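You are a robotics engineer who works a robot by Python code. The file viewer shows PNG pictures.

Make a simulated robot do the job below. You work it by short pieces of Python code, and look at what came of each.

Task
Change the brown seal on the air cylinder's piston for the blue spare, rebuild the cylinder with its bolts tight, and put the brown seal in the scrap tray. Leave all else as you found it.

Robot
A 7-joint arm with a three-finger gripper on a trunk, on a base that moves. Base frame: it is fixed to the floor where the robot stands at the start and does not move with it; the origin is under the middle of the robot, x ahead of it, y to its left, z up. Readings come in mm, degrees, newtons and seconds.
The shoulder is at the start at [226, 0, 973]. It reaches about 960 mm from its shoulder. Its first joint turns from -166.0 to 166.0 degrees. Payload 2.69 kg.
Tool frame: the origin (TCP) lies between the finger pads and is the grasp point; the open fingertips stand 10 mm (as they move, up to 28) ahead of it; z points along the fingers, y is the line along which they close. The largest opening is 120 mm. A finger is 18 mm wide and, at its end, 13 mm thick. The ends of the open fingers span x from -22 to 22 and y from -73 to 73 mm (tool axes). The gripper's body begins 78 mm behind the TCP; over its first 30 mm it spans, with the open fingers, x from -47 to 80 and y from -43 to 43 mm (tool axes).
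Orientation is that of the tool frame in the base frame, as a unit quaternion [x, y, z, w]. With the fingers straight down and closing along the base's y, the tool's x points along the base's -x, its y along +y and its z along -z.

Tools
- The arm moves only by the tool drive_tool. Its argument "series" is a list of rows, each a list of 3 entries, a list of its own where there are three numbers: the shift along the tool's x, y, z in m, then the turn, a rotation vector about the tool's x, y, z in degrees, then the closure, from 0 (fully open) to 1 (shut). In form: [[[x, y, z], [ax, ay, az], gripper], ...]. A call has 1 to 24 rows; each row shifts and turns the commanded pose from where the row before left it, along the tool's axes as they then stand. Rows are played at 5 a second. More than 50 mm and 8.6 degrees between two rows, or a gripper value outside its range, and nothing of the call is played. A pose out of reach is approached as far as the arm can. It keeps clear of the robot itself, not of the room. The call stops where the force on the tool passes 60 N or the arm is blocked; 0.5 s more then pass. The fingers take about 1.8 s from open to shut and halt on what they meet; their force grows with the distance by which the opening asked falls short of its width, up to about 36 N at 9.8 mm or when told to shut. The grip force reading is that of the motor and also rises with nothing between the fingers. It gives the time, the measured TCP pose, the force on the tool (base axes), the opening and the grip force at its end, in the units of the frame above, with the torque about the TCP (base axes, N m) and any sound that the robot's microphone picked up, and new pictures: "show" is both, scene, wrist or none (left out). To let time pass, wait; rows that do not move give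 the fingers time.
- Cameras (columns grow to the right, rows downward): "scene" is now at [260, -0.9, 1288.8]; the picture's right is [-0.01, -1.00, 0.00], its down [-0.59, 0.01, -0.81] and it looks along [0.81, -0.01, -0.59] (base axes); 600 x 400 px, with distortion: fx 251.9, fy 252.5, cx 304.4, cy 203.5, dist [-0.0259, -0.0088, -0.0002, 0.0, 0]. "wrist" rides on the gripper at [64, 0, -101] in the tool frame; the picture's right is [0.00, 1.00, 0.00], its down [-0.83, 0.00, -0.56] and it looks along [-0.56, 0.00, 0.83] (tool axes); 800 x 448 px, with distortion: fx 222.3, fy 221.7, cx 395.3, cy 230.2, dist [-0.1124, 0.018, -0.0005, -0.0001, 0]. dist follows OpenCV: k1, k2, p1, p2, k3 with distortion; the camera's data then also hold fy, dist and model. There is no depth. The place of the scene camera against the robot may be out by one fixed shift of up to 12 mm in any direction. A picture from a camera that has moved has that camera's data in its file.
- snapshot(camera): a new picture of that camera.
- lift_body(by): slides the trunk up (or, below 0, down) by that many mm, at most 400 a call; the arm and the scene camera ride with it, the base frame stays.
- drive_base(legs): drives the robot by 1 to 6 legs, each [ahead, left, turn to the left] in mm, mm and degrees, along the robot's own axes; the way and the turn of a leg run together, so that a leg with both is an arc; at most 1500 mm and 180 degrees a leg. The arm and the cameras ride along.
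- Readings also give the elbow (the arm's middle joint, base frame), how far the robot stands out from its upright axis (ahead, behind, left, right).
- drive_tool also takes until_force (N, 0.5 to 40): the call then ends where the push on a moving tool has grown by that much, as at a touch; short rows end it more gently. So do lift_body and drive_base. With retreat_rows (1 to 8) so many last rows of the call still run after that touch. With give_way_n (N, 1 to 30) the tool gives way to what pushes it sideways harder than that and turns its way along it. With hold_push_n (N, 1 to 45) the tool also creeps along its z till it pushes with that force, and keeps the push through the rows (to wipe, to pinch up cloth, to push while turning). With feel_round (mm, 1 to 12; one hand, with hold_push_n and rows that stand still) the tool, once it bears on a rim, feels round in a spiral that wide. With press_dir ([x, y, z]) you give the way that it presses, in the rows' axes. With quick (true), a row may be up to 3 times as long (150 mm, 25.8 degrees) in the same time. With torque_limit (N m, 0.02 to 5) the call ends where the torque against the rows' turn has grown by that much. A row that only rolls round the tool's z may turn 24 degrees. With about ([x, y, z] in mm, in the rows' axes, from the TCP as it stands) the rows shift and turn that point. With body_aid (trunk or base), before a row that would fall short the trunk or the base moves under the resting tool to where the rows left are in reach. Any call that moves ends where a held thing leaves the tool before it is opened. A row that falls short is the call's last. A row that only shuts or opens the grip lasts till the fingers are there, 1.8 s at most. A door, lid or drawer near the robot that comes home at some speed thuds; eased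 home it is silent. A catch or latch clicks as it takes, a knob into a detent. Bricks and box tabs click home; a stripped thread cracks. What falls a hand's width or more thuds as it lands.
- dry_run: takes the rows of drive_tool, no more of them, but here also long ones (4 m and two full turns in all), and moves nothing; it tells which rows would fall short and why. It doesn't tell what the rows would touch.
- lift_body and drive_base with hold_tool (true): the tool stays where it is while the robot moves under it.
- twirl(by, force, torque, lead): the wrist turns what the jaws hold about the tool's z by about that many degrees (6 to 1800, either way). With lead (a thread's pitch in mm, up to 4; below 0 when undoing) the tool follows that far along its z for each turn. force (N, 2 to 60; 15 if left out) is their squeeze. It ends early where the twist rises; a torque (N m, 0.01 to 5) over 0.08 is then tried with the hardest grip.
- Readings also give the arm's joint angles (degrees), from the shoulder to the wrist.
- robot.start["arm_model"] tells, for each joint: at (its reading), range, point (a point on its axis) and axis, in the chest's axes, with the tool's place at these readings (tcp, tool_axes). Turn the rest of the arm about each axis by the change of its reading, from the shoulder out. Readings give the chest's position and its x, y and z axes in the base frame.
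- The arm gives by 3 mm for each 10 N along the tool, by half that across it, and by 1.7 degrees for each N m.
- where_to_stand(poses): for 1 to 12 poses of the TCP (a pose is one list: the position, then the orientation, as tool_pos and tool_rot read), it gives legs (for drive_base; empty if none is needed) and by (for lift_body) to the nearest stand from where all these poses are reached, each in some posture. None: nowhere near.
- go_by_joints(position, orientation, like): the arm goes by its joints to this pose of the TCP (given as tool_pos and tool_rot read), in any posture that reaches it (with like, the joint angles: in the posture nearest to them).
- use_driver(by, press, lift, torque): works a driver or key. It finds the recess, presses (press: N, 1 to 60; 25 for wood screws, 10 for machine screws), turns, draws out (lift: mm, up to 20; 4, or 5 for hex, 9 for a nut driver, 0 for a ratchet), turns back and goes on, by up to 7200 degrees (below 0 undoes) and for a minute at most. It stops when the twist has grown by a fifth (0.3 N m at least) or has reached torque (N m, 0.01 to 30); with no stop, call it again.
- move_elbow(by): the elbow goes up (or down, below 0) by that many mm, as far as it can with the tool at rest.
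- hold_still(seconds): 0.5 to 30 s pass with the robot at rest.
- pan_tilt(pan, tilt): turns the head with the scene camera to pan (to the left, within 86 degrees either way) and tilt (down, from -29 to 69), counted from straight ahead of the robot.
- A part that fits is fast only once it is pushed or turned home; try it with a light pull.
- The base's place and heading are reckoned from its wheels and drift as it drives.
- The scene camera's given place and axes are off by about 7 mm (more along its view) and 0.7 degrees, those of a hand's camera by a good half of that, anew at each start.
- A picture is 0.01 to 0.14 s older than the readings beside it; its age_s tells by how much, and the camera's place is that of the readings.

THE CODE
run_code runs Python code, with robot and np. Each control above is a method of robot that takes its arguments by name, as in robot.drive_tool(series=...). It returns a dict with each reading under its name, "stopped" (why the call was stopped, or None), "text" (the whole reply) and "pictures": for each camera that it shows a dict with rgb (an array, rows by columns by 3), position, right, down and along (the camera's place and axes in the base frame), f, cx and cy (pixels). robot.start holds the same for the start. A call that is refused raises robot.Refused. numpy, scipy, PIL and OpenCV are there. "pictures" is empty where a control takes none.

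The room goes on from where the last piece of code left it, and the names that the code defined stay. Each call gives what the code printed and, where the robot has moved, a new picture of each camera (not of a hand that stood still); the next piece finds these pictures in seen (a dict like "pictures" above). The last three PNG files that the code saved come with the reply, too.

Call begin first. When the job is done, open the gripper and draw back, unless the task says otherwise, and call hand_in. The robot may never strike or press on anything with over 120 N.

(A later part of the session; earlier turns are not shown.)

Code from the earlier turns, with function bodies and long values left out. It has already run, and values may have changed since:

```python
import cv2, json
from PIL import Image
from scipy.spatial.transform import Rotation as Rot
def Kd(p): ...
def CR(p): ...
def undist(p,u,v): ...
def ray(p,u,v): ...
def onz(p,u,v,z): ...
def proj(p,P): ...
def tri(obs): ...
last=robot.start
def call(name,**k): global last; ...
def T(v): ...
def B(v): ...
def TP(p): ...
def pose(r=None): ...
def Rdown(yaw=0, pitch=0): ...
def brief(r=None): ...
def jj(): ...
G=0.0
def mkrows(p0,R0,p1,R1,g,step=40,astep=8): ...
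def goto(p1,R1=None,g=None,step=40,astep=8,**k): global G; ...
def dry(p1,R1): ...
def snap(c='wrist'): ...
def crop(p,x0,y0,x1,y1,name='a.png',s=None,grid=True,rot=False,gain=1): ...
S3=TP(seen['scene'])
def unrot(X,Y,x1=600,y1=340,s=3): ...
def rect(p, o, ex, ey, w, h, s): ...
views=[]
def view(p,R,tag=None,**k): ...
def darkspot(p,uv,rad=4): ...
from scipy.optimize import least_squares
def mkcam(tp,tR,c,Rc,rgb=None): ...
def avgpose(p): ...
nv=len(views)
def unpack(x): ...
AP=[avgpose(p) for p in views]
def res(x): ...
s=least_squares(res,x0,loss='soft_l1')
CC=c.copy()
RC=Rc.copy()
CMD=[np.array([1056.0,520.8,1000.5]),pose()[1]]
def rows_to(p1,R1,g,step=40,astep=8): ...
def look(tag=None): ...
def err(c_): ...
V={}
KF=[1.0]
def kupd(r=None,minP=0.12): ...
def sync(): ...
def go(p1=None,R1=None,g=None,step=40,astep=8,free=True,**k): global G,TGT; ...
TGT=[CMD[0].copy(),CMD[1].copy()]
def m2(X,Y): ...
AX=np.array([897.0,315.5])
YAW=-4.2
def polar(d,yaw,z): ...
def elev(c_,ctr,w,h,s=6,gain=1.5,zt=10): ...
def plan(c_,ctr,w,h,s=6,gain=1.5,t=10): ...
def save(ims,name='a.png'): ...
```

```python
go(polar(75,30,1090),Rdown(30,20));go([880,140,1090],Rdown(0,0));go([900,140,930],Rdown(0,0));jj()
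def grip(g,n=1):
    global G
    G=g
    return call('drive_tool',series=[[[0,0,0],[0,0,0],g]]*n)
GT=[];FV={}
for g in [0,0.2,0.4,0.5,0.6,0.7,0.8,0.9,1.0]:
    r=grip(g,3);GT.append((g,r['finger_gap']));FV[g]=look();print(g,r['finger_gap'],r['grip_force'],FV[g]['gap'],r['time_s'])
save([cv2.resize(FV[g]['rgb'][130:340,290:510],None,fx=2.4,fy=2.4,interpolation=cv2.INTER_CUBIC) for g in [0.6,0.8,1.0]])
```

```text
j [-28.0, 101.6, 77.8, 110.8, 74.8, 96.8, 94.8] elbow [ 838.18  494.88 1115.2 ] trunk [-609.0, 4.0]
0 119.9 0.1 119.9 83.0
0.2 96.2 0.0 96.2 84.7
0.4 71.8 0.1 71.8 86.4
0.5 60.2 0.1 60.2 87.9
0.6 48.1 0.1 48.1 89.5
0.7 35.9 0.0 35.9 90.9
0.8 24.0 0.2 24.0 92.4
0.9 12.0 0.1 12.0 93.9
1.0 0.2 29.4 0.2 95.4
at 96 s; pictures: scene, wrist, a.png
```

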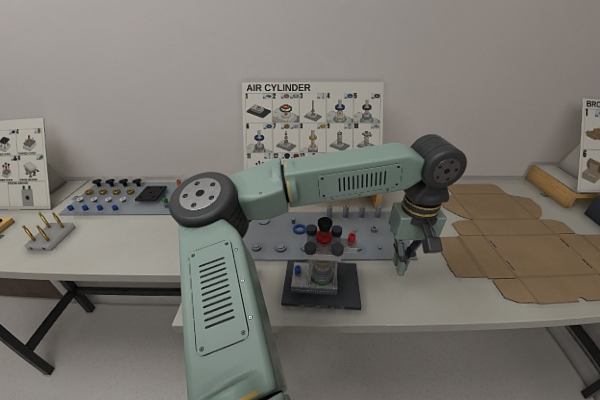

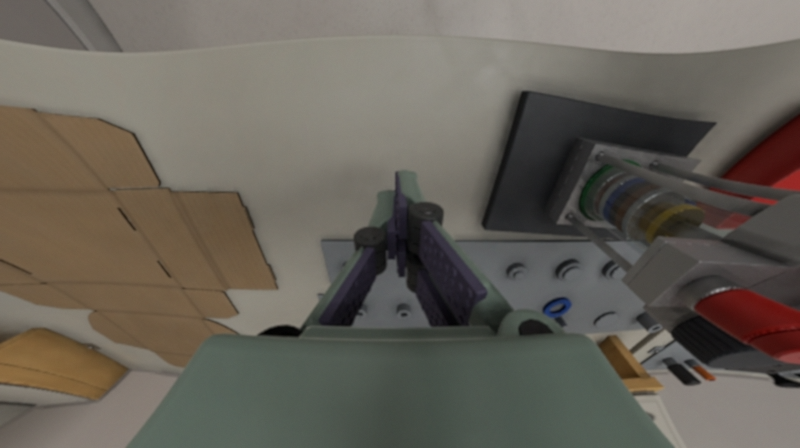

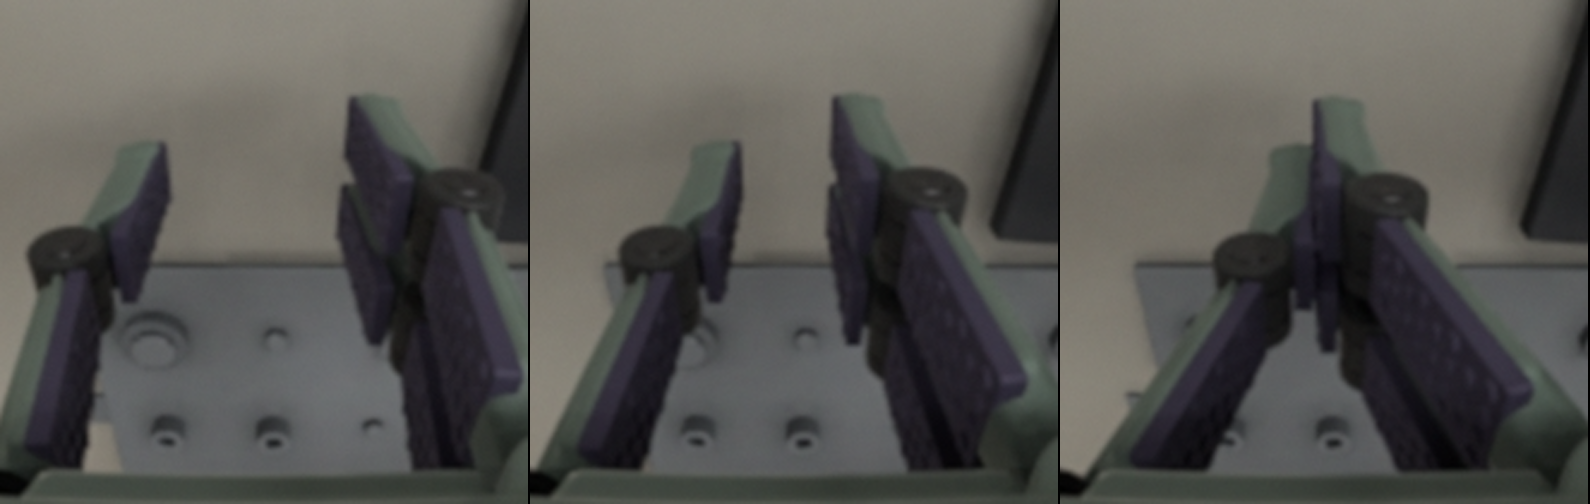

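```python
def gg(gap): return float(np.clip(1-gap/120,0,1))
def force(n=3):
    r=call('hold_still',seconds=0.6);return T(r['ft_force']),T(r['ft_torque'])
def touch(zmin,f=3,step=1.0,**k):
    p=TGT[0].copy();p[2]=zmin
    return go(p,step=step,until_force=f,free=False,**k)
TZ={}
for gap in [24,40,75]:
    grip(gg(gap),1)
    go([900,140,888],Rdown(0));brief()
    r=touch(866);brief();F,_=force();print(gap,pose()[0],F);TZ[gap]=(pose()[0][2],F[2])
    go([900,140,890],Rdown(0))
print(r['text'])
```

```text
t 97.6 pos [900.53 140.88 887.5 ] z [0.0, -0.002, -1.0] yaw 0.3 F [-0.22 -0.29  0.4 ] T [-0.02 -0.04  0.02] gap 24.1 gf 0.1 stop None
STOP stopped in row 13: the force on the tool changed by as much as was asked; the commanded pose now lies on the row's line, as far along as the tool got
t 100.6 pos [900.14 139.58 878.6 ] z [0.0, -0.002, -1.0] yaw 0.3 F [-0.1   0.28 -0.1 ] T [0.01 0.01 0.  ] gap 24.1 gf 0.1 stop stopped in row 13: the force on the tool changed by as much as was asked; the commanded pose now lies on the row's line, as far along as the tool got
24 [900.14 139.58 878.6 ] [-0.13  0.06  0.8 ]
t 103.6 pos [900.54 141.74 888.5 ] z [-0.002, -0.002, -1.0] yaw 0.2 F [-0.06 -0.13 -0.3 ] T [0.01 0.03 0.01] gap 39.9 gf 0.1 stop None
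STOP stopped in row 13: the force on the tool changed by as much as was asked; the commanded pose now lies on the row's line, as far along as the tool got
t 106.6 pos [901.17 140.26 878.5 ] z [0.0, -0.002, -1.0] yaw 0.3 F [-0.03 -0.22  0.3 ] T [ 0.02  0.01 -0.02] gap 39.9 gf 0.1 stop stopped in row 13: the force on the tool changed by as much as was asked; the commanded pose now lies on the row's line, as far along as the tool got
40 [901.17 140.26 878.5 ] [-0.42  0.28  0.1 ]
t 109.3 pos [899.39 140.48 887.4 ] z [0.0, -0.002, -1.0] yaw -0.3 F [ 0.46 -0.69  0.5 ] T [-0.06 -0.02  0.03] gap 74.6 gf 0.0 stop None
STOP stopped in row 15: the force on the tool changed by as much as was asked; the commanded pose now lies on the row's line, as far along as the tool got
t 112.7 pos [899.74 140.39 875.2 ] z [0.002, 0.0, -1.0] yaw -0.3 F [ 0.45 -0.37  0.9 ] T [ 0.01  0.06 -0.05] gap 74.6 gf 0.0 stop stopped in row 15: the force on the tool changed by as much as was asked; the commanded pose now lies on the row's line, as far along as the tool got
75 [899.74 140.39 875.2 ] [0.56 0.52 0.8 ]
time_s: 112.7
tool_pos: [895.0, -168.0, 875.2]
tool_rot: [0.172, 0.985, 0.0, 0.001]
ft_force: [0.3, -0.5, 0.9]
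ft_torque: [0.03, 0.05, -0.05]
finger_gap: 74.6
grip_force: 0.0
joint angles: [-28.2, 97.9, 83.5, 113.6, 80.1, 92.7, 94.2]
elbow: [956.5, 186.2, 1087.5]
joints allow a turn about the tool's z of: [80.0, -270.0]
trunk travel left (down, up): [-610.0, 3.0]
robot x, y, heading: [388.5, 246.7, -19.6]
stands out: [663.0, 306.0, 306.0, 306.0]
chest position: [506.2, 200.9, 1032.7]
chest axes: [[0.9427, -0.3336, 0.0], [0.3336, 0.9427, 0.0], [0.0, 0.0, 1.0]]
head pan, tilt: [-0.5, 35.8]
stopped in row 15: the force on the tool changed by as much as was asked; the commanded pose now lies on the row's line, as far along as the tool got
at 114 s; pictures: scene, wrist
```

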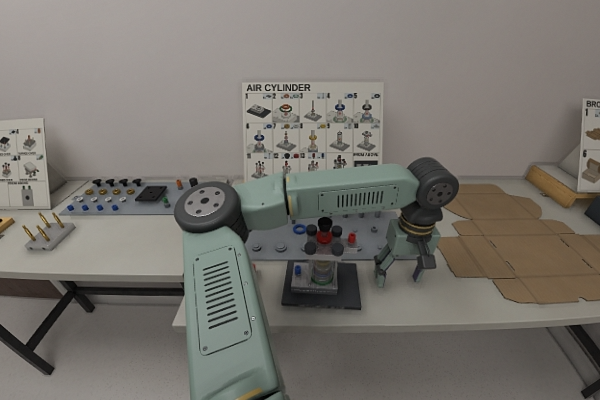

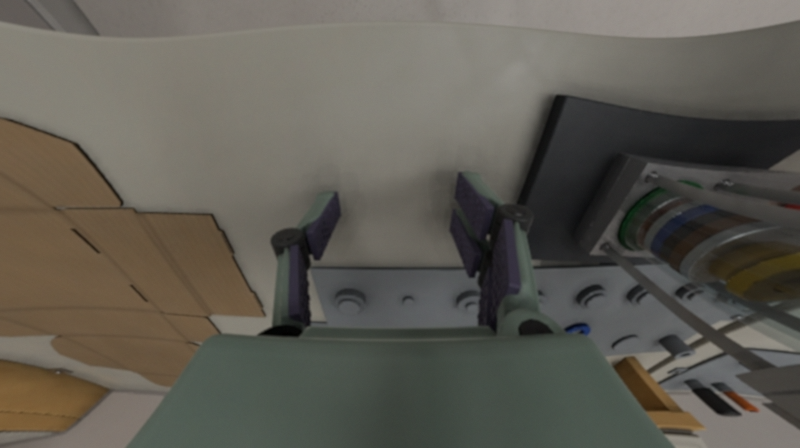

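```python
def toolcam(rgb,c=None,Rc=None): return mkcam(np.zeros(3),np.eye(3),CC if c is None else c,RC if Rc is None else Rc,rgb)
def draw(c_,box,polys=(),pts=(),s=8,gain=1.6):
    x0,y0,x1,y1=box
    im=cv2.resize(np.clip(c_['rgb'][y0:y1,x0:x1]*gain,0,255).astype(np.uint8),None,fx=s,fy=s,interpolation=cv2.INTER_CUBIC)
    f=lambda P:((proj(c_,P)-[x0,y0]+.5)*s-.5)
    for P in polys:
        cv2.polylines(im,[np.round(f(P)*16).astype(np.int32)],False,(0,255,0),1,cv2.LINE_AA,4)
    for P in pts:
        u=f(P)[0];cv2.drawMarker(im,(int(round(u[0])),int(round(u[1]))),(255,255,0),cv2.MARKER_CROSS,9,1)
    return im
def circ(c,r,n=48):
    a=np.linspace(0,2*np.pi,n+1);return np.array(c,float)+r*np.c_[np.cos(a),np.sin(a),0*a]
def tips(gap,z=28):
    h=gap/2
    return [np.array([[a,s*h,z-30],[a,s*h,z],[b,s*h,z],[b,s*h,z-30]]) for a,b,s in [(-9,9,-1),(4,22,1),(-22,-4,1)]]
save([draw(toolcam(FV[g]['rgb']),(350,160,450,280),tips(FV[g]['gap']),s=7) for g in [0.7,0.9]])
o=[(views[0],258,94),(views[2],371,56),(views[8],404,40),(views[9],315,127),(views[4],316.5,207)]
o=[(mkcam(*avgpose(p),CC,RC),u,v) for p,u,v in o];print('mat corner',tri(o))
```

```text
mat corner (array([972.14,  63.73, 850.06]), [0.57, 1.39, 0.62, 0.39, 1.58])
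at 114 s; pictures: a.png
```

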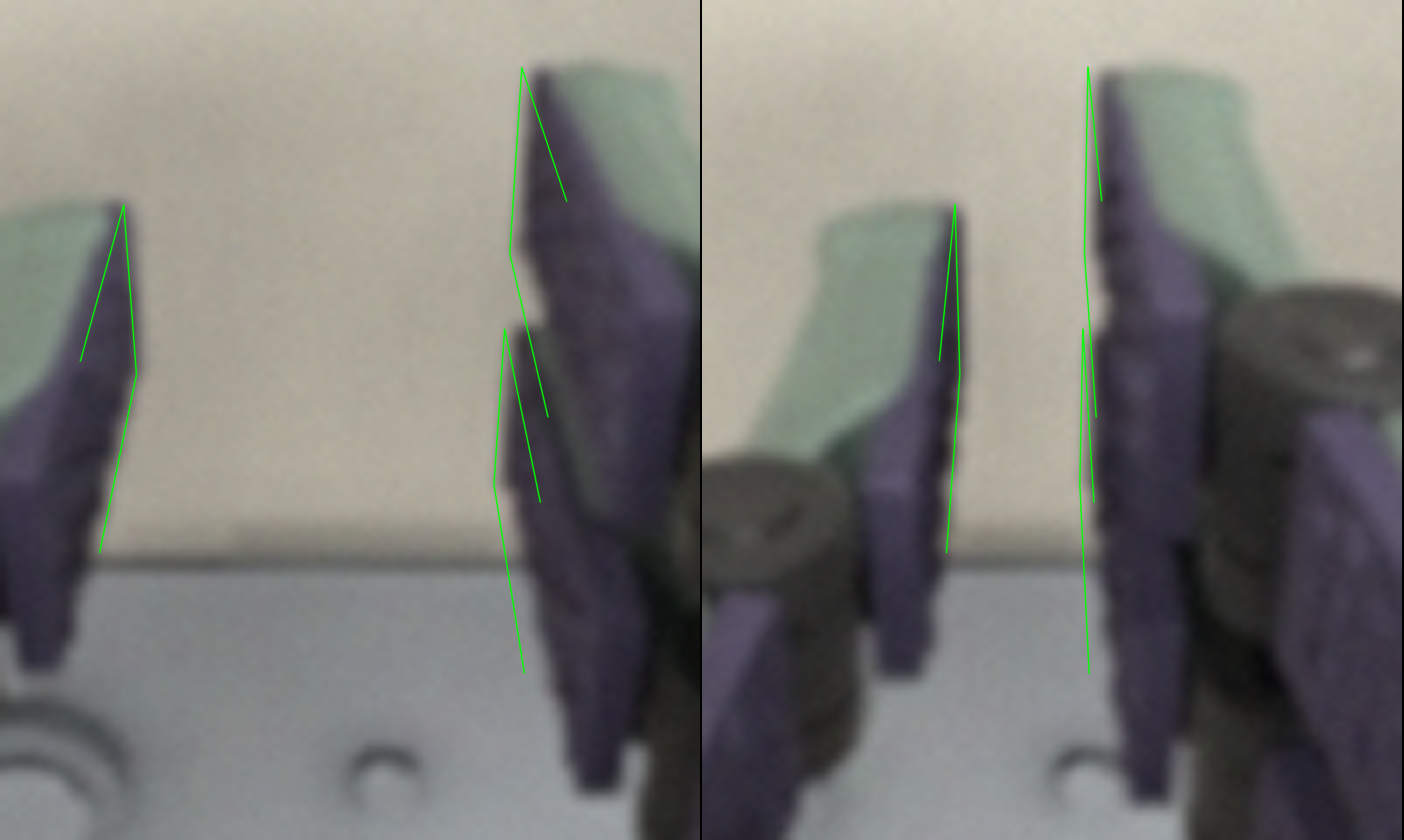

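```python
tipu=proj(toolcam(None),[[0,0,28]])[0]+[1.3,0]
def res2(x):
    c,Rc,P,D=unpack(x)
    return np.r_[res(x),(proj(toolcam(None,c,Rc),[[0,0,28]])[0]-tipu)/[0.15,0.5]]
s2=least_squares(res2,s.x,loss='soft_l1');CC,RC,P,D=unpack(s2.x);print(CC,s2.x[:6]);print(P)
MV=[mkcam(AP[i][0]+D[i,:3],Rot.from_rotvec(np.radians(D[i,3:])).as_matrix()@AP[i][1],CC,RC,views[i]['rgb']) for i in range(nv)]
for n in V:
    q=mkcam(V[n]['tp'],V[n]['tR'],CC,RC,V[n]['rgb']);V[n].update(q)
for k,o in {'knob':[(325,294),(1161,358),(358,1011),(1093,1159)],'FR':[(268,205),(1097,266),(420,931),(1146,1073)],'FL':[(392,216),(1211,275),(400,1042)],'BR':[(266,326),(1085,375),(297,921),(1043,1068)],'BL':[(377,334),(293,1033),(1039,1152)],'redfit':[(199,269),(1029,324),(368,854),(1102,1024)]}.items():
    print(k,tri([m2(*a) for a in o]))
save([plan(MV[0],[1070,180,852],260,220,3.2,t=20),plan(MV[13],[1070,450,852],280,220,3.2,t=20)])
crop(S3,200,195,420,270,'b.png',s=7,gain=1.3)
```

```text
[  65.93   -0.03 -105.44] [ 1.32 -0.15 -4.62 -0.   -0.37  0.33]
{'s1': array([1078.11,   94.69,  865.28]), 's2': array([1078.38,  151.5 ,  865.02]), 'b1': array([1145.47,  126.53,  892.85]), 'b2': array([1145.49,  176.28,  892.97]), 'b3': array([1145.51,  226.03,  892.97]), 'b4': array([1145.73,  275.8 ,  892.83]), 'r': array([1126.55,  550.75,  876.32])}
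knob (array([ 897.38,  314.91, 1038.52]), [0.56, 1.2, 0.47, 0.25])
FR (array([869.42, 291.02, 997.92]), [0.53, 1.09, 1.03, 0.33])
FL (array([873.43, 343.32, 995.5 ]), [0.67, 1.48, 1.12])
BR (array([921.49, 287.22, 998.82]), [0.26, 1.72, 1.26, 0.45])
BL (array([925.53, 339.44, 998.42]), [0.31, 0.51, 0.33])
redfit (array([ 893.36,  261.42, 1007.48]), [0.38, 1.63, 1.0, 0.29])
at 114 s; pictures: a.png, b.png
```

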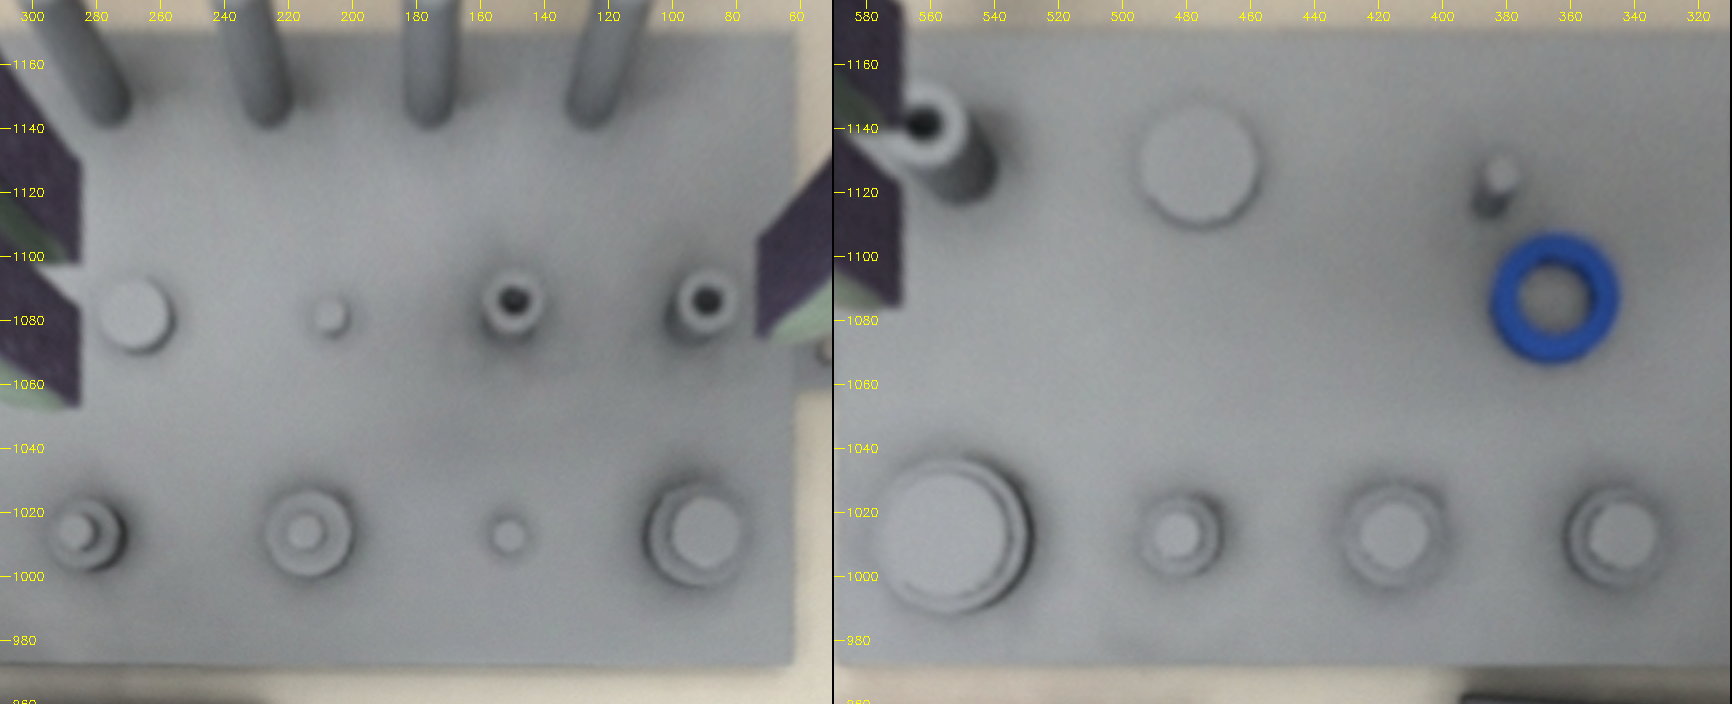

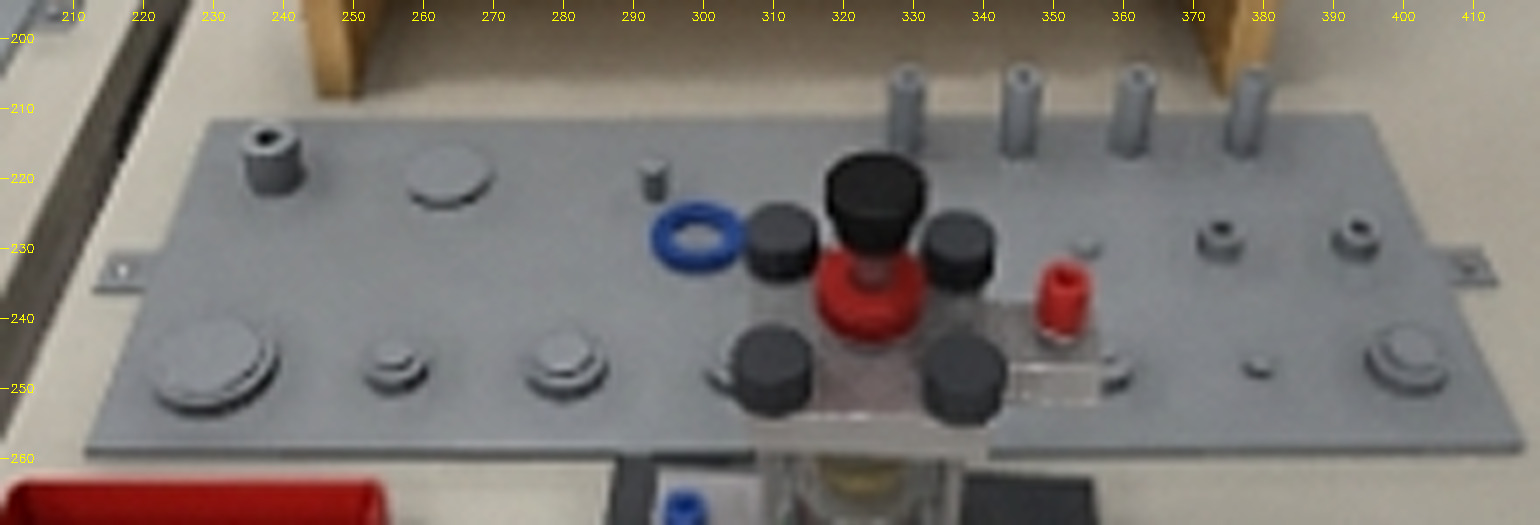

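```python
AX=np.array([897.4,315.1])
go([900,140,1100],Rdown(0),g=gg(44))
for y in [126.5,176.3,226,275.8]: dry([1145.5,y,1045],Rdown(0))
go([*AX,1090],Rdown(YAW));a=look();print(err(a));
go([*AX,1056],Rdown(YAW),step=10,until_force=4);b=look();print(err(b));brief();jj()
def cylmodel():
    return [circ([*AX,1040],13),circ([*AX,1007],14)]
save([draw(a,(340,130,460,270),cylmodel(),s=6),draw(b,(340,130,460,270),cylmodel(),s=6)])
```

```text
every row is in reach
every row is in reach
every row is in reach
every row is in reach
(array([ 0.25, -1.2 , -0.91]), array([ 0.13,  0.16, -0.01]))
(array([ 0.09, -0.4 ,  0.64]), array([0.19, 0.16, 0.01]))
t 119.9 pos [ 897.57  315.19 1057.3 ] z [-0.004, 0.001, -1.0] yaw -4.3 F [ 0.45 -0.37 -0.4 ] T [0.01 0.   0.04] gap 44.0 gf 0.0 stop None
   j [-53.0, 108.1, 61.4, 110.1, 61.5, 109.0, 117.5] elbow [ 739.44  610.76 1161.2 ] trunk [-610.0, 3.0]
at 120 s; pictures: scene, wrist, a.png
```

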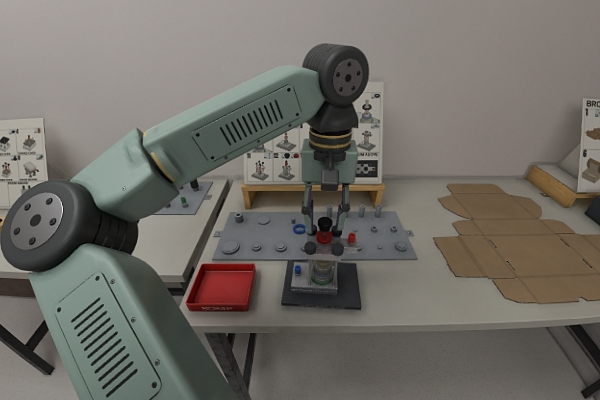

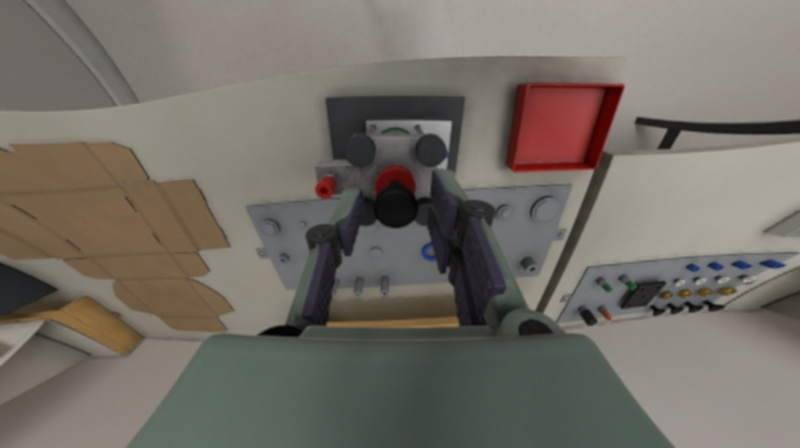

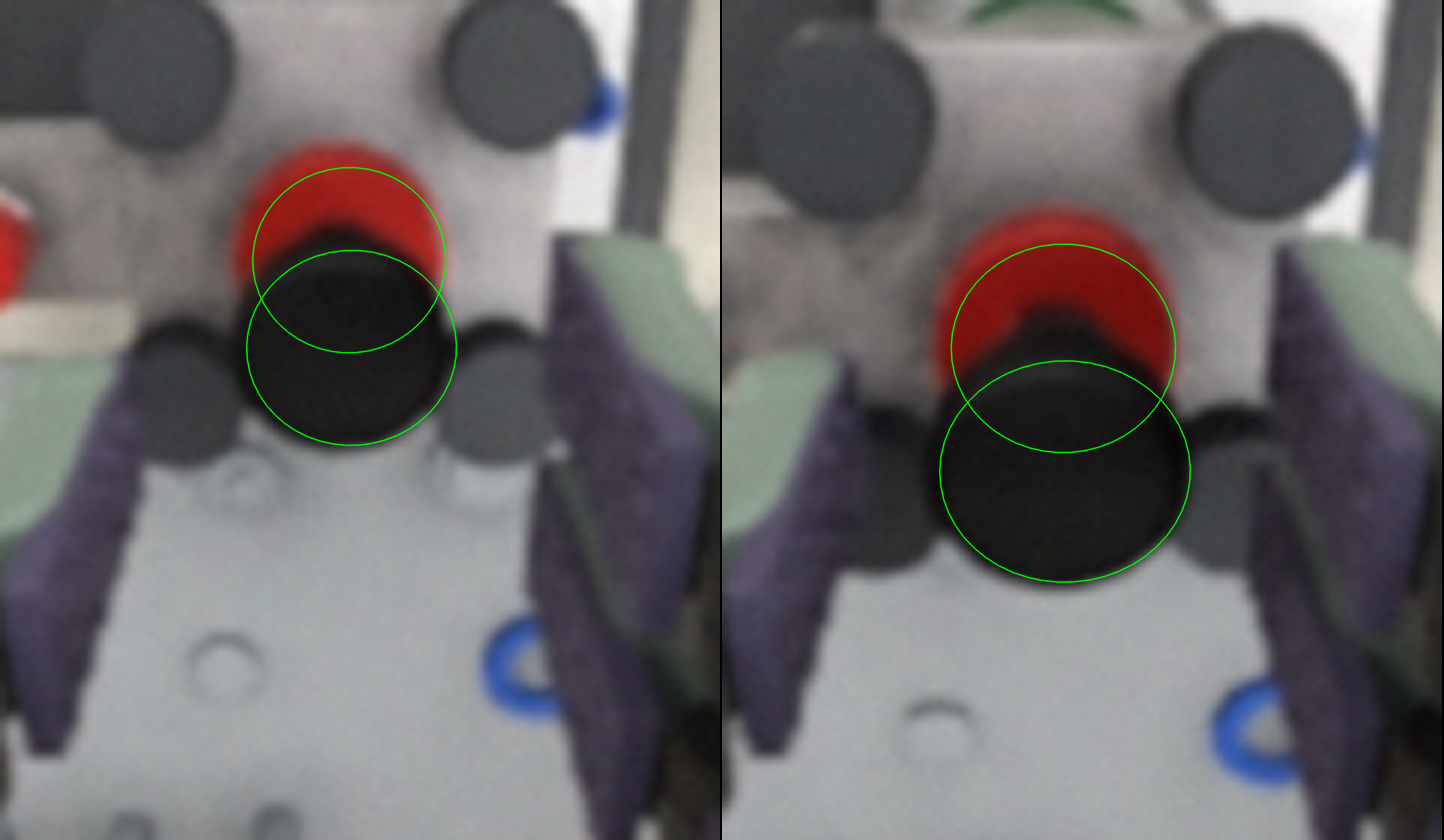

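```python
def backz(c_,uv,z):
    K,d=Kd(c_);n=cv2.undistortPointsIter(np.array(uv,float).reshape(-1,1,2),K,d,None,None,(3,50,1e-9))[:,0]
    r=np.c_[n,np.ones(len(n))]@CR(c_).T
    return c_['position']+r*((z-c_['position'][2])/r[:,2])[:,None]
def edges(c_,ctr,r,arc=(-100,100),w=2.5,thr=2.0,n=40):
    # arc measured from the direction pointing away from the camera
    ctr=np.array(ctr,float);d=ctr-c_['position'];a0=np.arctan2(d[1],d[0])
    img=cv2.GaussianBlur(c_['rgb'].astype(np.float32),(0,0),0.6);out=[]
    rr=np.arange(r-w,r+w,0.1)
    arcs=[arc] if np.ndim(arc)==1 else arc
    for a in np.concatenate([a0+np.radians(np.linspace(*A,n)) for A in arcs]):
        uv=proj(c_,ctr+rr[:,None]*[np.cos(a),np.sin(a),0]).astype(np.float32)
        pr=cv2.remap(img,uv[None,:,0],uv[None,:,1],cv2.INTER_CUBIC)[0]
        from scipy.ndimage import gaussian_filter1d
        pr=(pr/255.)**1.0*255
        g=np.linalg.norm(gaussian_filter1d(pr,3,axis=0,order=1,mode='nearest'),axis=1)*10
        i=g.argmax()
        if 3<i<len(g)-4 and g[i]>thr: out.append(uv[i])
    return np.array(out)
def fitc(cams,ctr,r,arc=(-100,100),fz=False,fr=True,w=2.5,thr=6,it=2):
    ctr=np.array(ctr,float)
    if isinstance(cams,dict): cams=[cams]
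    for _ in range(it):
        E=[edges(c_,ctr,r,arc,w,thr) for c_ in cams]
        def f(x):
            z=x[2] if fz else ctr[2];R_=x[3] if fr else r
            return np.concatenate([np.linalg.norm(backz(c_,e,z)[:,:2]-x[:2],axis=1)-R_ for c_,e in zip(cams,E) if len(e)]+[[(x[2]-ctr[2])*1e-3,(x[3]-r)*1e-3]])
        s=least_squares(f,np.r_[ctr,r],loss='cauchy',f_scale=0.3)
        ctr=np.array([s.x[0],s.x[1],s.x[2] if fz else ctr[2]]);r=s.x[3] if fr else r;w=max(1.5,w*0.7)
    return ctr,round(float(r),2),round(float(np.median(np.abs(s.fun))),2),sum(len(e) for e in E)
cams=[a,b]+[V[n] for n in ['top','top2','top90','top90b']]
print('knob',fitc(cams,[897,314.5,1041],13,fz=True))
for c_ in cams: print(fitc(c_,[897,314.5,1042],13))
BP={'FR':[869.4,291],'FL':[873.4,343.3],'BR':[921.5,287.2],'BL':[925.5,339.4]}
for k in BP: print(k,fitc(cams,[*BP[k],1000],10,fz=True,arc=(-80,80)))
```

```text
knob (array([ 897.41,  314.87, 1040.85]), 13.61, 0.42, 240)
(array([ 896.55,  313.88, 1042.  ]), 13.55, 0.15, 40)
(array([ 896.19,  314.38, 1042.  ]), 13.62, 0.07, 40)
(array([ 897.33,  315.2 , 1042.  ]), 13.49, 0.07, 37)
(array([ 896.69,  313.37, 1042.  ]), 13.24, 0.19, 40)
(array([ 897.65,  315.07, 1042.  ]), 13.35, 0.17, 40)
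(array([ 897.42,  314.86, 1042.  ]), 13.3, 0.31, 40)
FR (array([ 869.98,  290.47, 1002.5 ]), 10.59, 0.37, 208)
FL (array([ 873.87,  342.57, 1002.22]), 10.56, 0.5, 231)
BR (array([921.09, 286.69, 999.15]), 11.98, 0.42, 206)
BL (array([ 925.21,  338.97, 1002.25]), 10.66, 0.41, 203)
at 120 s; pictures: none, as the robot has not moved
```

```python
AX=np.array([897.4,314.6])
go([*AX,1056],Rdown(YAW));print(force())
grip(gg(30));r=grip(gg(20),2);brief();print(force())
k0=look()
for dz in [1,2,3,4]:
    r=go([*AX,1056+dz],free=False,until_force=8);print(dz,pose()[0],force(),r['finger_gap'])
    if r['stopped']:break
k1=look()
print(r['text'])
save([draw(k0,(340,130,460,270),s=6,gain=2.5),draw(k1,(340,130,460,270),s=6,gain=2.5)])
```

```text
(array([ 0.16, -0.16,  0.2 ]), array([ 0.03,  0.02, -0.02]))
t 122.5 pos [ 897.64  315.01 1056.8 ] z [-0.0, 0.002, -1.0] yaw -4.3 F [-0.29 -1.27 -0.5 ] T [-0.04  0.02 -0.02] gap 26.8 gf 20.2 stop None
(array([0.5 , 0.07, 0.2 ]), array([-0.01, -0.  ,  0.01]))
1 [ 897.73  315.04 1057.  ] (array([-0.64,  0.62, -0.5 ]), array([-0.01, -0.03,  0.01])) 26.8
2 [ 897.65  314.37 1057.4 ] (array([-0.35,  0.09,  0.  ]), array([ 0.  , -0.01,  0.  ])) 26.8
3 [ 898.56  314.8  1058.3 ] (array([ 0.21,  0.6 , -2.1 ]), array([ 0.02,  0.03, -0.01])) 26.8
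4 [ 898.66  314.2  1061.  ] (array([-0.44,  0.06, -1.8 ]), array([ 0.01, -0.01,  0.01])) 26.8
time_s: 127.7
tool_pos: [952.0, -3.8, 1061.0]
tool_rot: [0.206, 0.979, 0.002, -0.001]
ft_force: [0.5, 0.4, -2.0]
ft_torque: [-0.01, -0.01, 0.0]
finger_gap: 26.8
grip_force: 19.9
joint angles: [-52.9, 108.4, 61.0, 109.8, 61.4, 109.2, 117.6]
elbow: [898.1, 326.9, 1162.1]
joints allow a turn about the tool's z of: [50.0, -300.0]
trunk travel left (down, up): [-610.0, 3.0]
robot x, y, heading: [388.5, 246.7, -19.6]
stands out: [663.0, 306.0, 317.0, 306.0]
chest position: [506.3, 200.9, 1032.1]
chest axes: [[0.9427, -0.3336, -0.0001], [0.3336, 0.9427, 0.0], [0.0001, -0.0001, 1.0]]
head pan, tilt: [-0.5, 35.8]
at 129 s; pictures: scene, wrist, a.png
```

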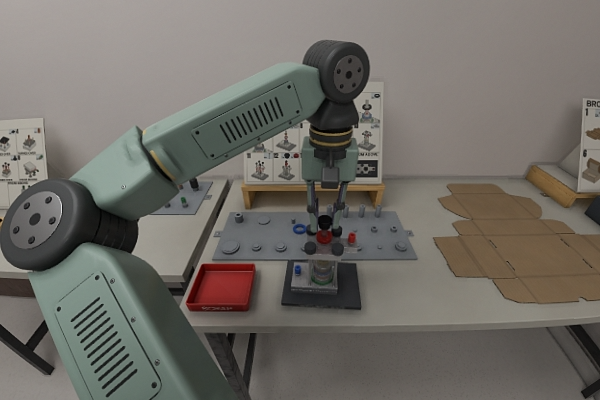

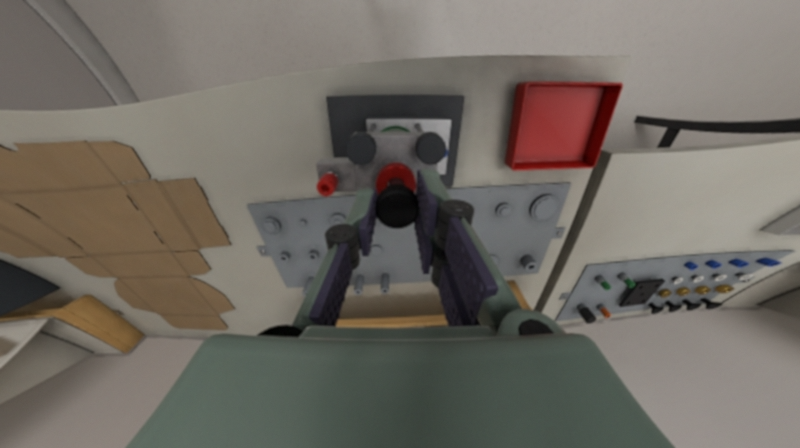

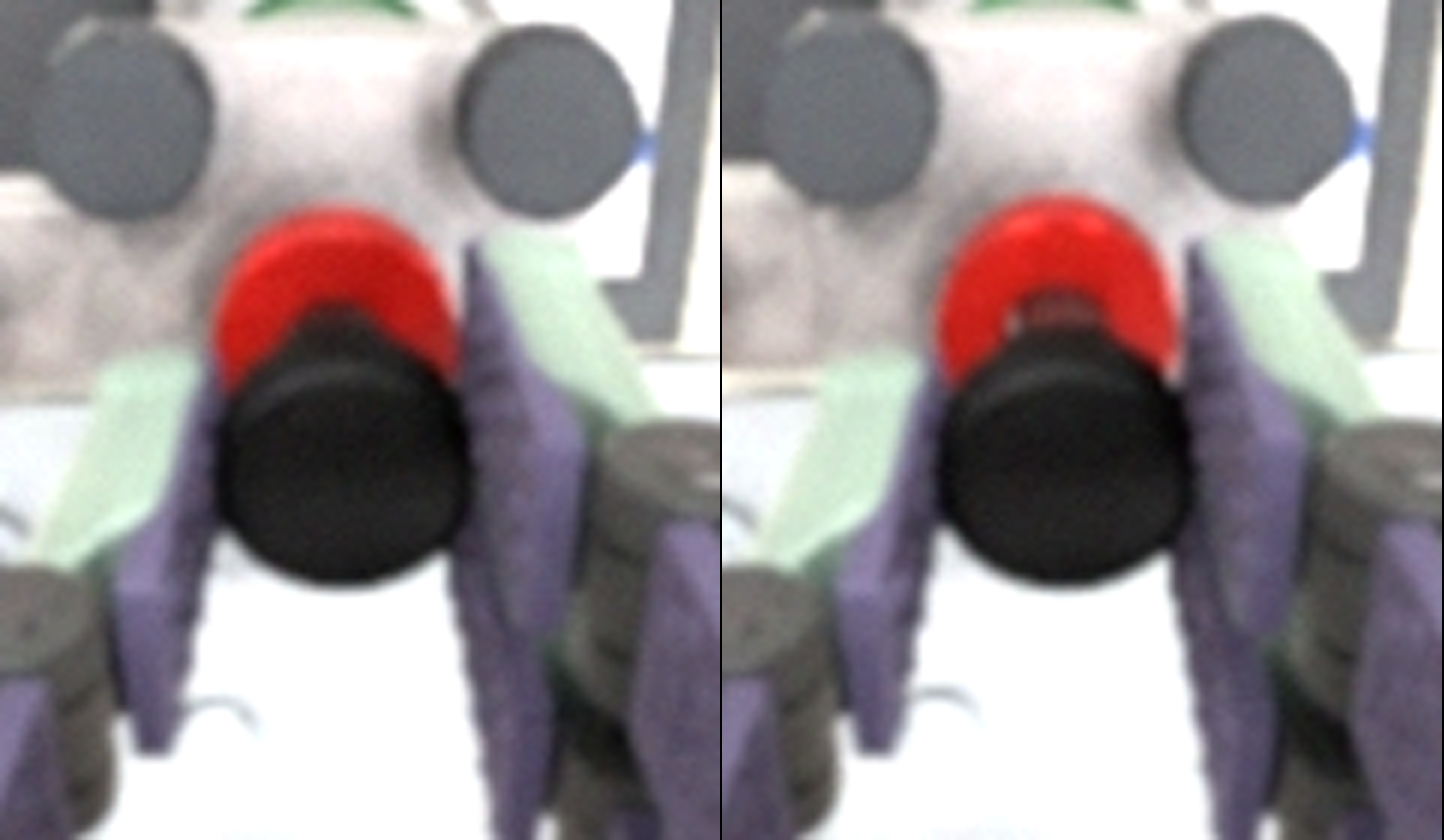

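```python
def avgsnap(c='scene',n=4):
    L=[snap(c) for i in range(n)];q=L[0];q['rgb']=np.mean([l['rgb'] for l in L],0);return q
s_a=avgsnap()
for dz in [6,8]:
    r=go([*AX,1056+dz],free=False,until_force=8);print(dz,pose()[0],force(),r['finger_gap'])
    if r['stopped']:break
s_b=avgsnap();k2=look()
save([draw(q,(295,200,355,300),s=9,gain=1.7) for q in [S3,s_a,s_b]])
```

```text
6 [ 896.76  314.48 1062.  ] (array([-0.56, -0.52, -1.8 ]), array([-0.01, -0.  ,  0.03])) 26.8
8 [ 896.95  314.23 1065.1 ] (array([-0.2 , -0.92, -2.3 ]), array([-0.01,  0.03, -0.02])) 26.8
at 132 s; pictures: scene, wrist, a.png
```

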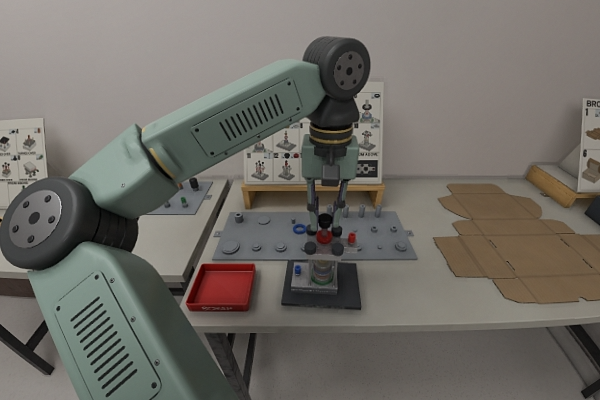

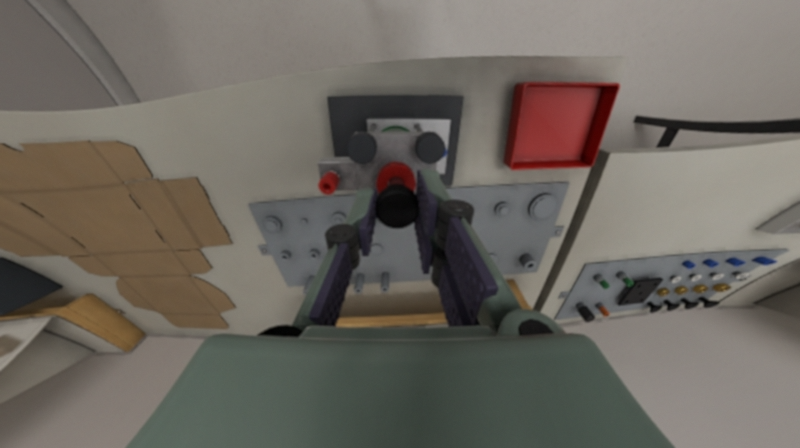

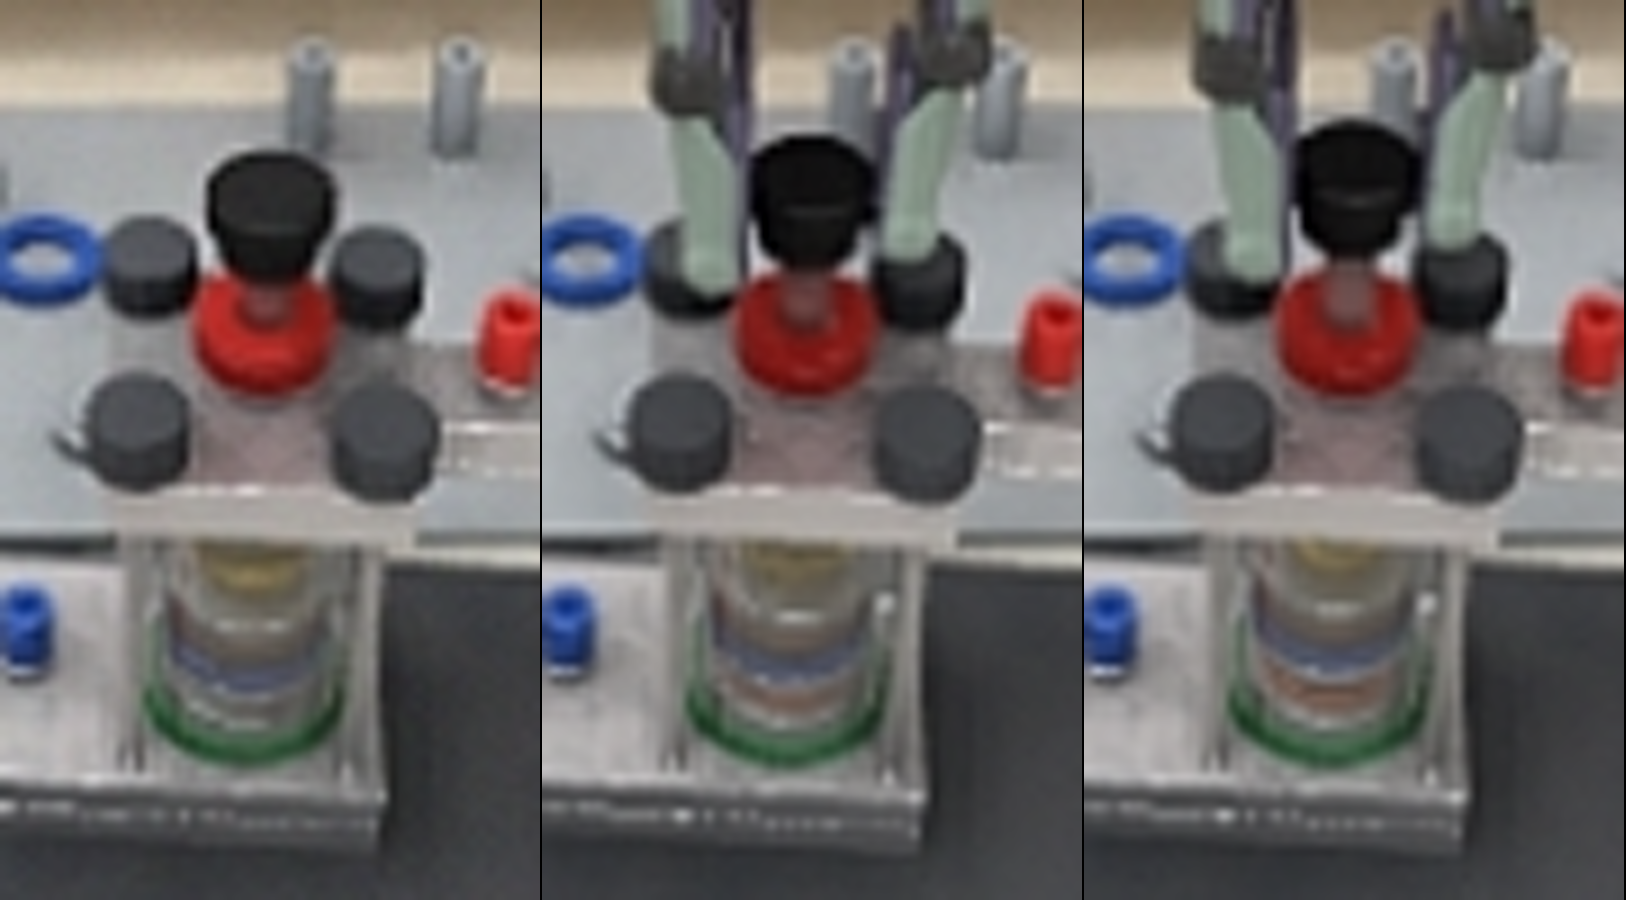

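```python
r=go([*AX,1056],free=False,step=2,until_force=5);print(force())
def tq(n=1.0):
    r=call('hold_still',seconds=n);return np.round(T(r['ft_force']),2).tolist(),np.round(T(r['ft_torque']),3).tolist()
print(tq())
for a_ in [3,6,10,20,30,45]:
    r=go([*AX,1056],Rdown(YAW+a_),free=False,astep=3,torque_limit=0.25);print(a_,T(r['ft_torque']),tq(),r['finger_gap'])
    if r['stopped']:break
print(r['text'])
```

```text
(array([ 1.08, -0.36, -1.4 ]), array([0.01, 0.03, 0.04]))
([-0.34, -0.23, -2.1], [0.007, -0.019, 0.0])
3 [-0.03 -0.07  0.01] ([-0.64, 0.3, -1.0], [0.007, -0.019, 0.02]) 26.8
6 [-0.01  0.03  0.  ] ([-0.03, -0.22, -1.8], [0.028, 0.01, 0.01]) 26.8
10 [-0.02 -0.02  0.  ] ([-0.4, -0.36, -1.9], [-0.009, -0.003, 0.01]) 26.8
20 [ 0.01 -0.06 -0.04] ([-0.22, -0.29, -0.5], [-0.016, 0.016, 0.01]) 26.8
30 [-0.01 -0.   -0.01] ([-0.76, 0.05, 0.6], [0.035, -0.009, -0.01]) 26.8
45 [-0.01 -0.   -0.02] ([0.6, -0.21, -2.1], [0.016, -0.016, 0.01]) 26.8
time_s: 145.0
tool_pos: [951.9, -3.5, 1056.8]
tool_rot: [-0.186, 0.983, 0.003, 0.001]
ft_force: [-0.9, 0.6, -2.0]
ft_torque: [-0.01, 0.0, -0.02]
finger_gap: 26.8
grip_force: 19.5
joint angles: [-57.2, 116.2, 66.1, 110.4, 56.6, 101.2, 77.1]
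elbow: [870.1, 337.0, 1202.9]
joints allow a turn about the tool's z of: [100.0, -250.0]
trunk travel left (down, up): [-610.0, 3.0]
robot x, y, heading: [388.5, 246.7, -19.6]
stands out: [664.0, 306.0, 318.0, 306.0]
chest position: [506.4, 200.8, 1032.9]
chest axes: [[0.9427, -0.3336, -0.0002], [0.3336, 0.9427, 0.0], [0.0002, -0.0001, 1.0]]
head pan, tilt: [-0.5, 35.8]
at 146 s; pictures: scene, wrist
```

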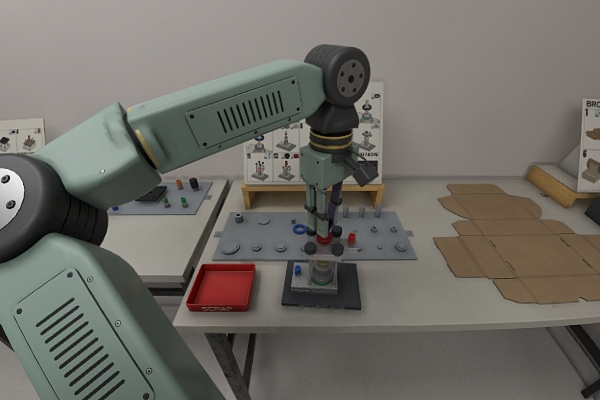

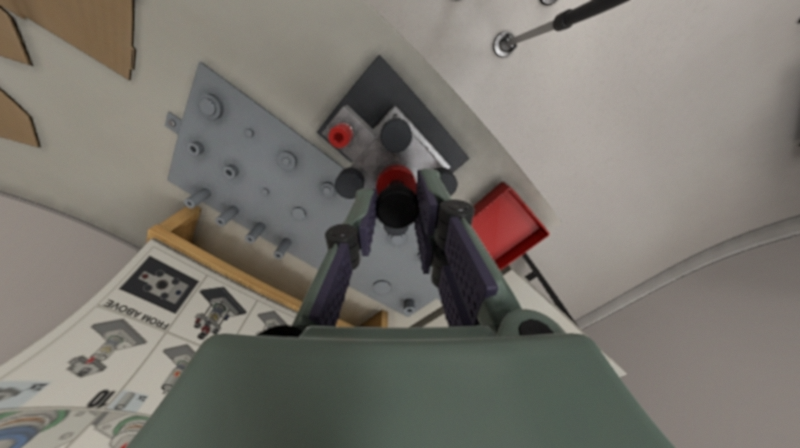

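```python
go([*AX,1056],Rdown(YAW),free=False)
r=go([*AX,1056+34],free=False,step=1.5,until_force=5);brief();print(tq(0.5));print(r['text'])
s_b=avgsnap();k2=look()
save([draw(q,(295,190,355,300),s=9,gain=1.7) for q in [S3,s_b]])
```

```text
STOP stopped in row 19: the force on the tool changed by as much as was asked; the commanded pose now lies on the row's line, as far along as the tool got
t 151.7 pos [ 897.73  313.24 1081.6 ] z [0.0, 0.0, -1.0] yaw -3.9 F [ 0.48 -0.47  0.  ] T [ 0.   -0.04 -0.01] gap 26.8 gf 20.0 stop stopped in row 19: the force on the tool changed by as much as was asked; the commanded pose now lies on the row's line, as far along as the tool got
([0.04, -0.41, -0.7], [0.009, 0.003, -0.02])
time_s: 151.7
tool_pos: [950.8, -4.4, 1081.6]
tool_rot: [0.203, 0.979, 0.0, 0.0]
ft_force: [0.3, -0.6, 0.0]
ft_torque: [-0.01, -0.04, -0.01]
finger_gap: 26.8
grip_force: 20.0
joint angles: [-52.3, 110.1, 59.3, 107.2, 59.9, 111.0, 117.9]
elbow: [896.3, 321.0, 1171.5]
joints allow a turn about the tool's z of: [50.0, -300.0]
trunk travel left (down, up): [-609.0, 4.0]
robot x, y, heading: [388.5, 246.7, -19.6]
stands out: [662.0, 306.0, 312.0, 306.0]
chest position: [506.0, 202.7, 1032.0]
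chest axes: [[0.9427, -0.3336, 0.0001], [0.3336, 0.9427, 0.0], [-0.0001, 0.0, 1.0]]
head pan, tilt: [-0.5, 35.8]
heard: pop
stopped in row 19: the force on the tool changed by as much as was asked; the commanded pose now lies on the row's line, as far along as the tool got
at 153 s; pictures: scene, wrist, a.png
```

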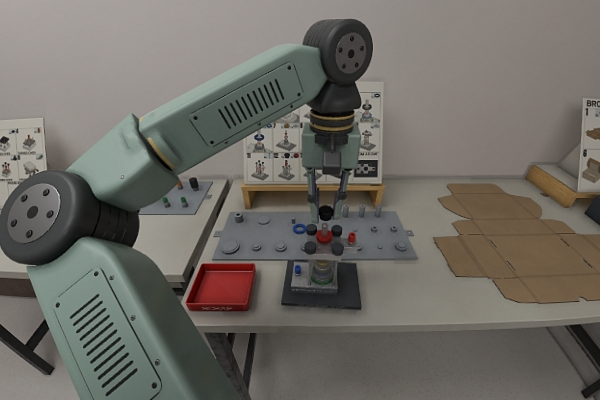

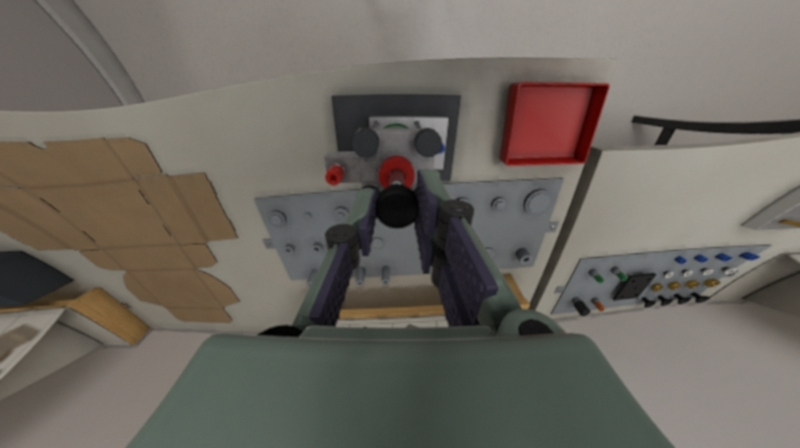

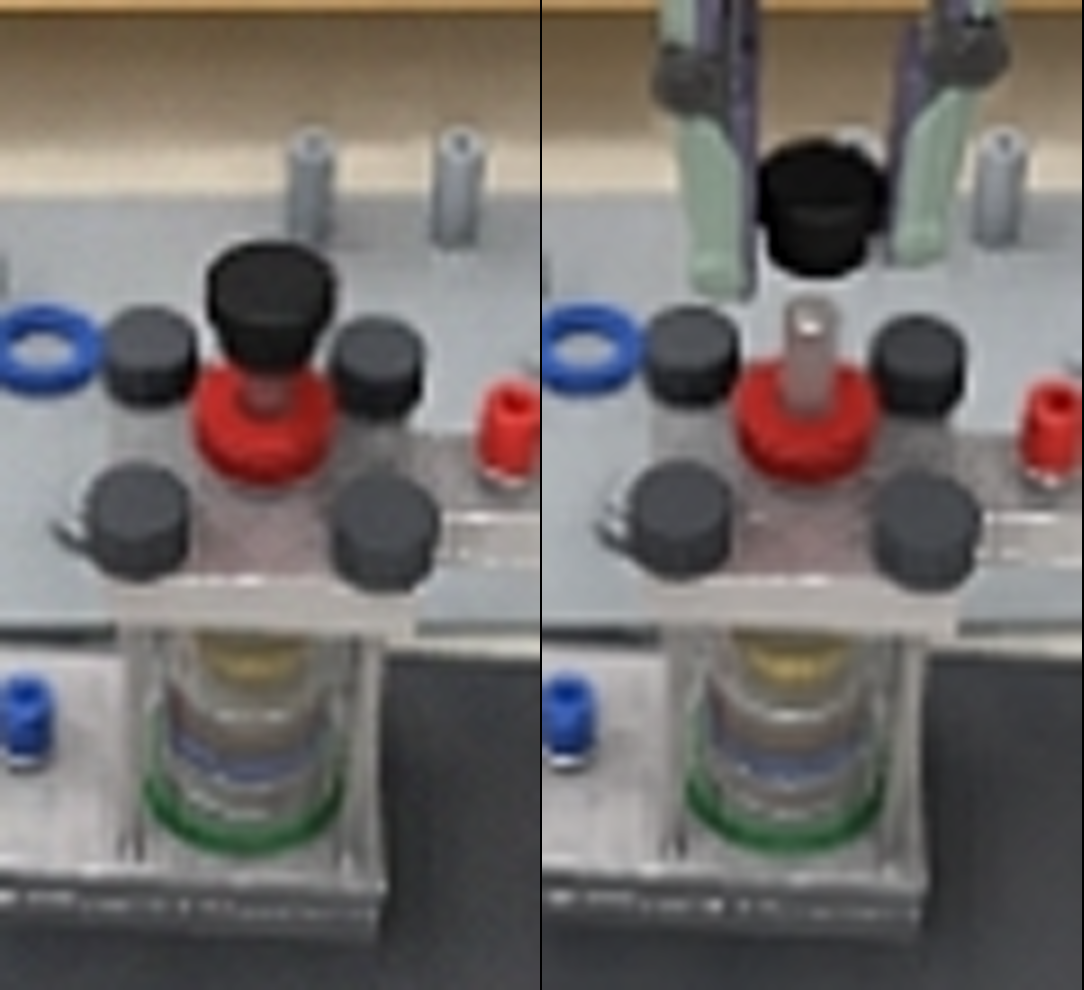

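```python
def call(name,**k):
    global last
    r=getattr(robot,name)(**k)
    if 'tool_pos' in r: last=r
    for l in r['text'].split('\n'):
        if l.startswith('heard'): print('  >>',l)
    return r
go([*AX,1100],Rdown(YAW));go([940,190,1100],Rdown(YAW));c1=look()
save([plan(c1,[985,300,851],680,400,2.4,t=20)])
```

```text
at 156 s; pictures: scene, wrist, a.png
```

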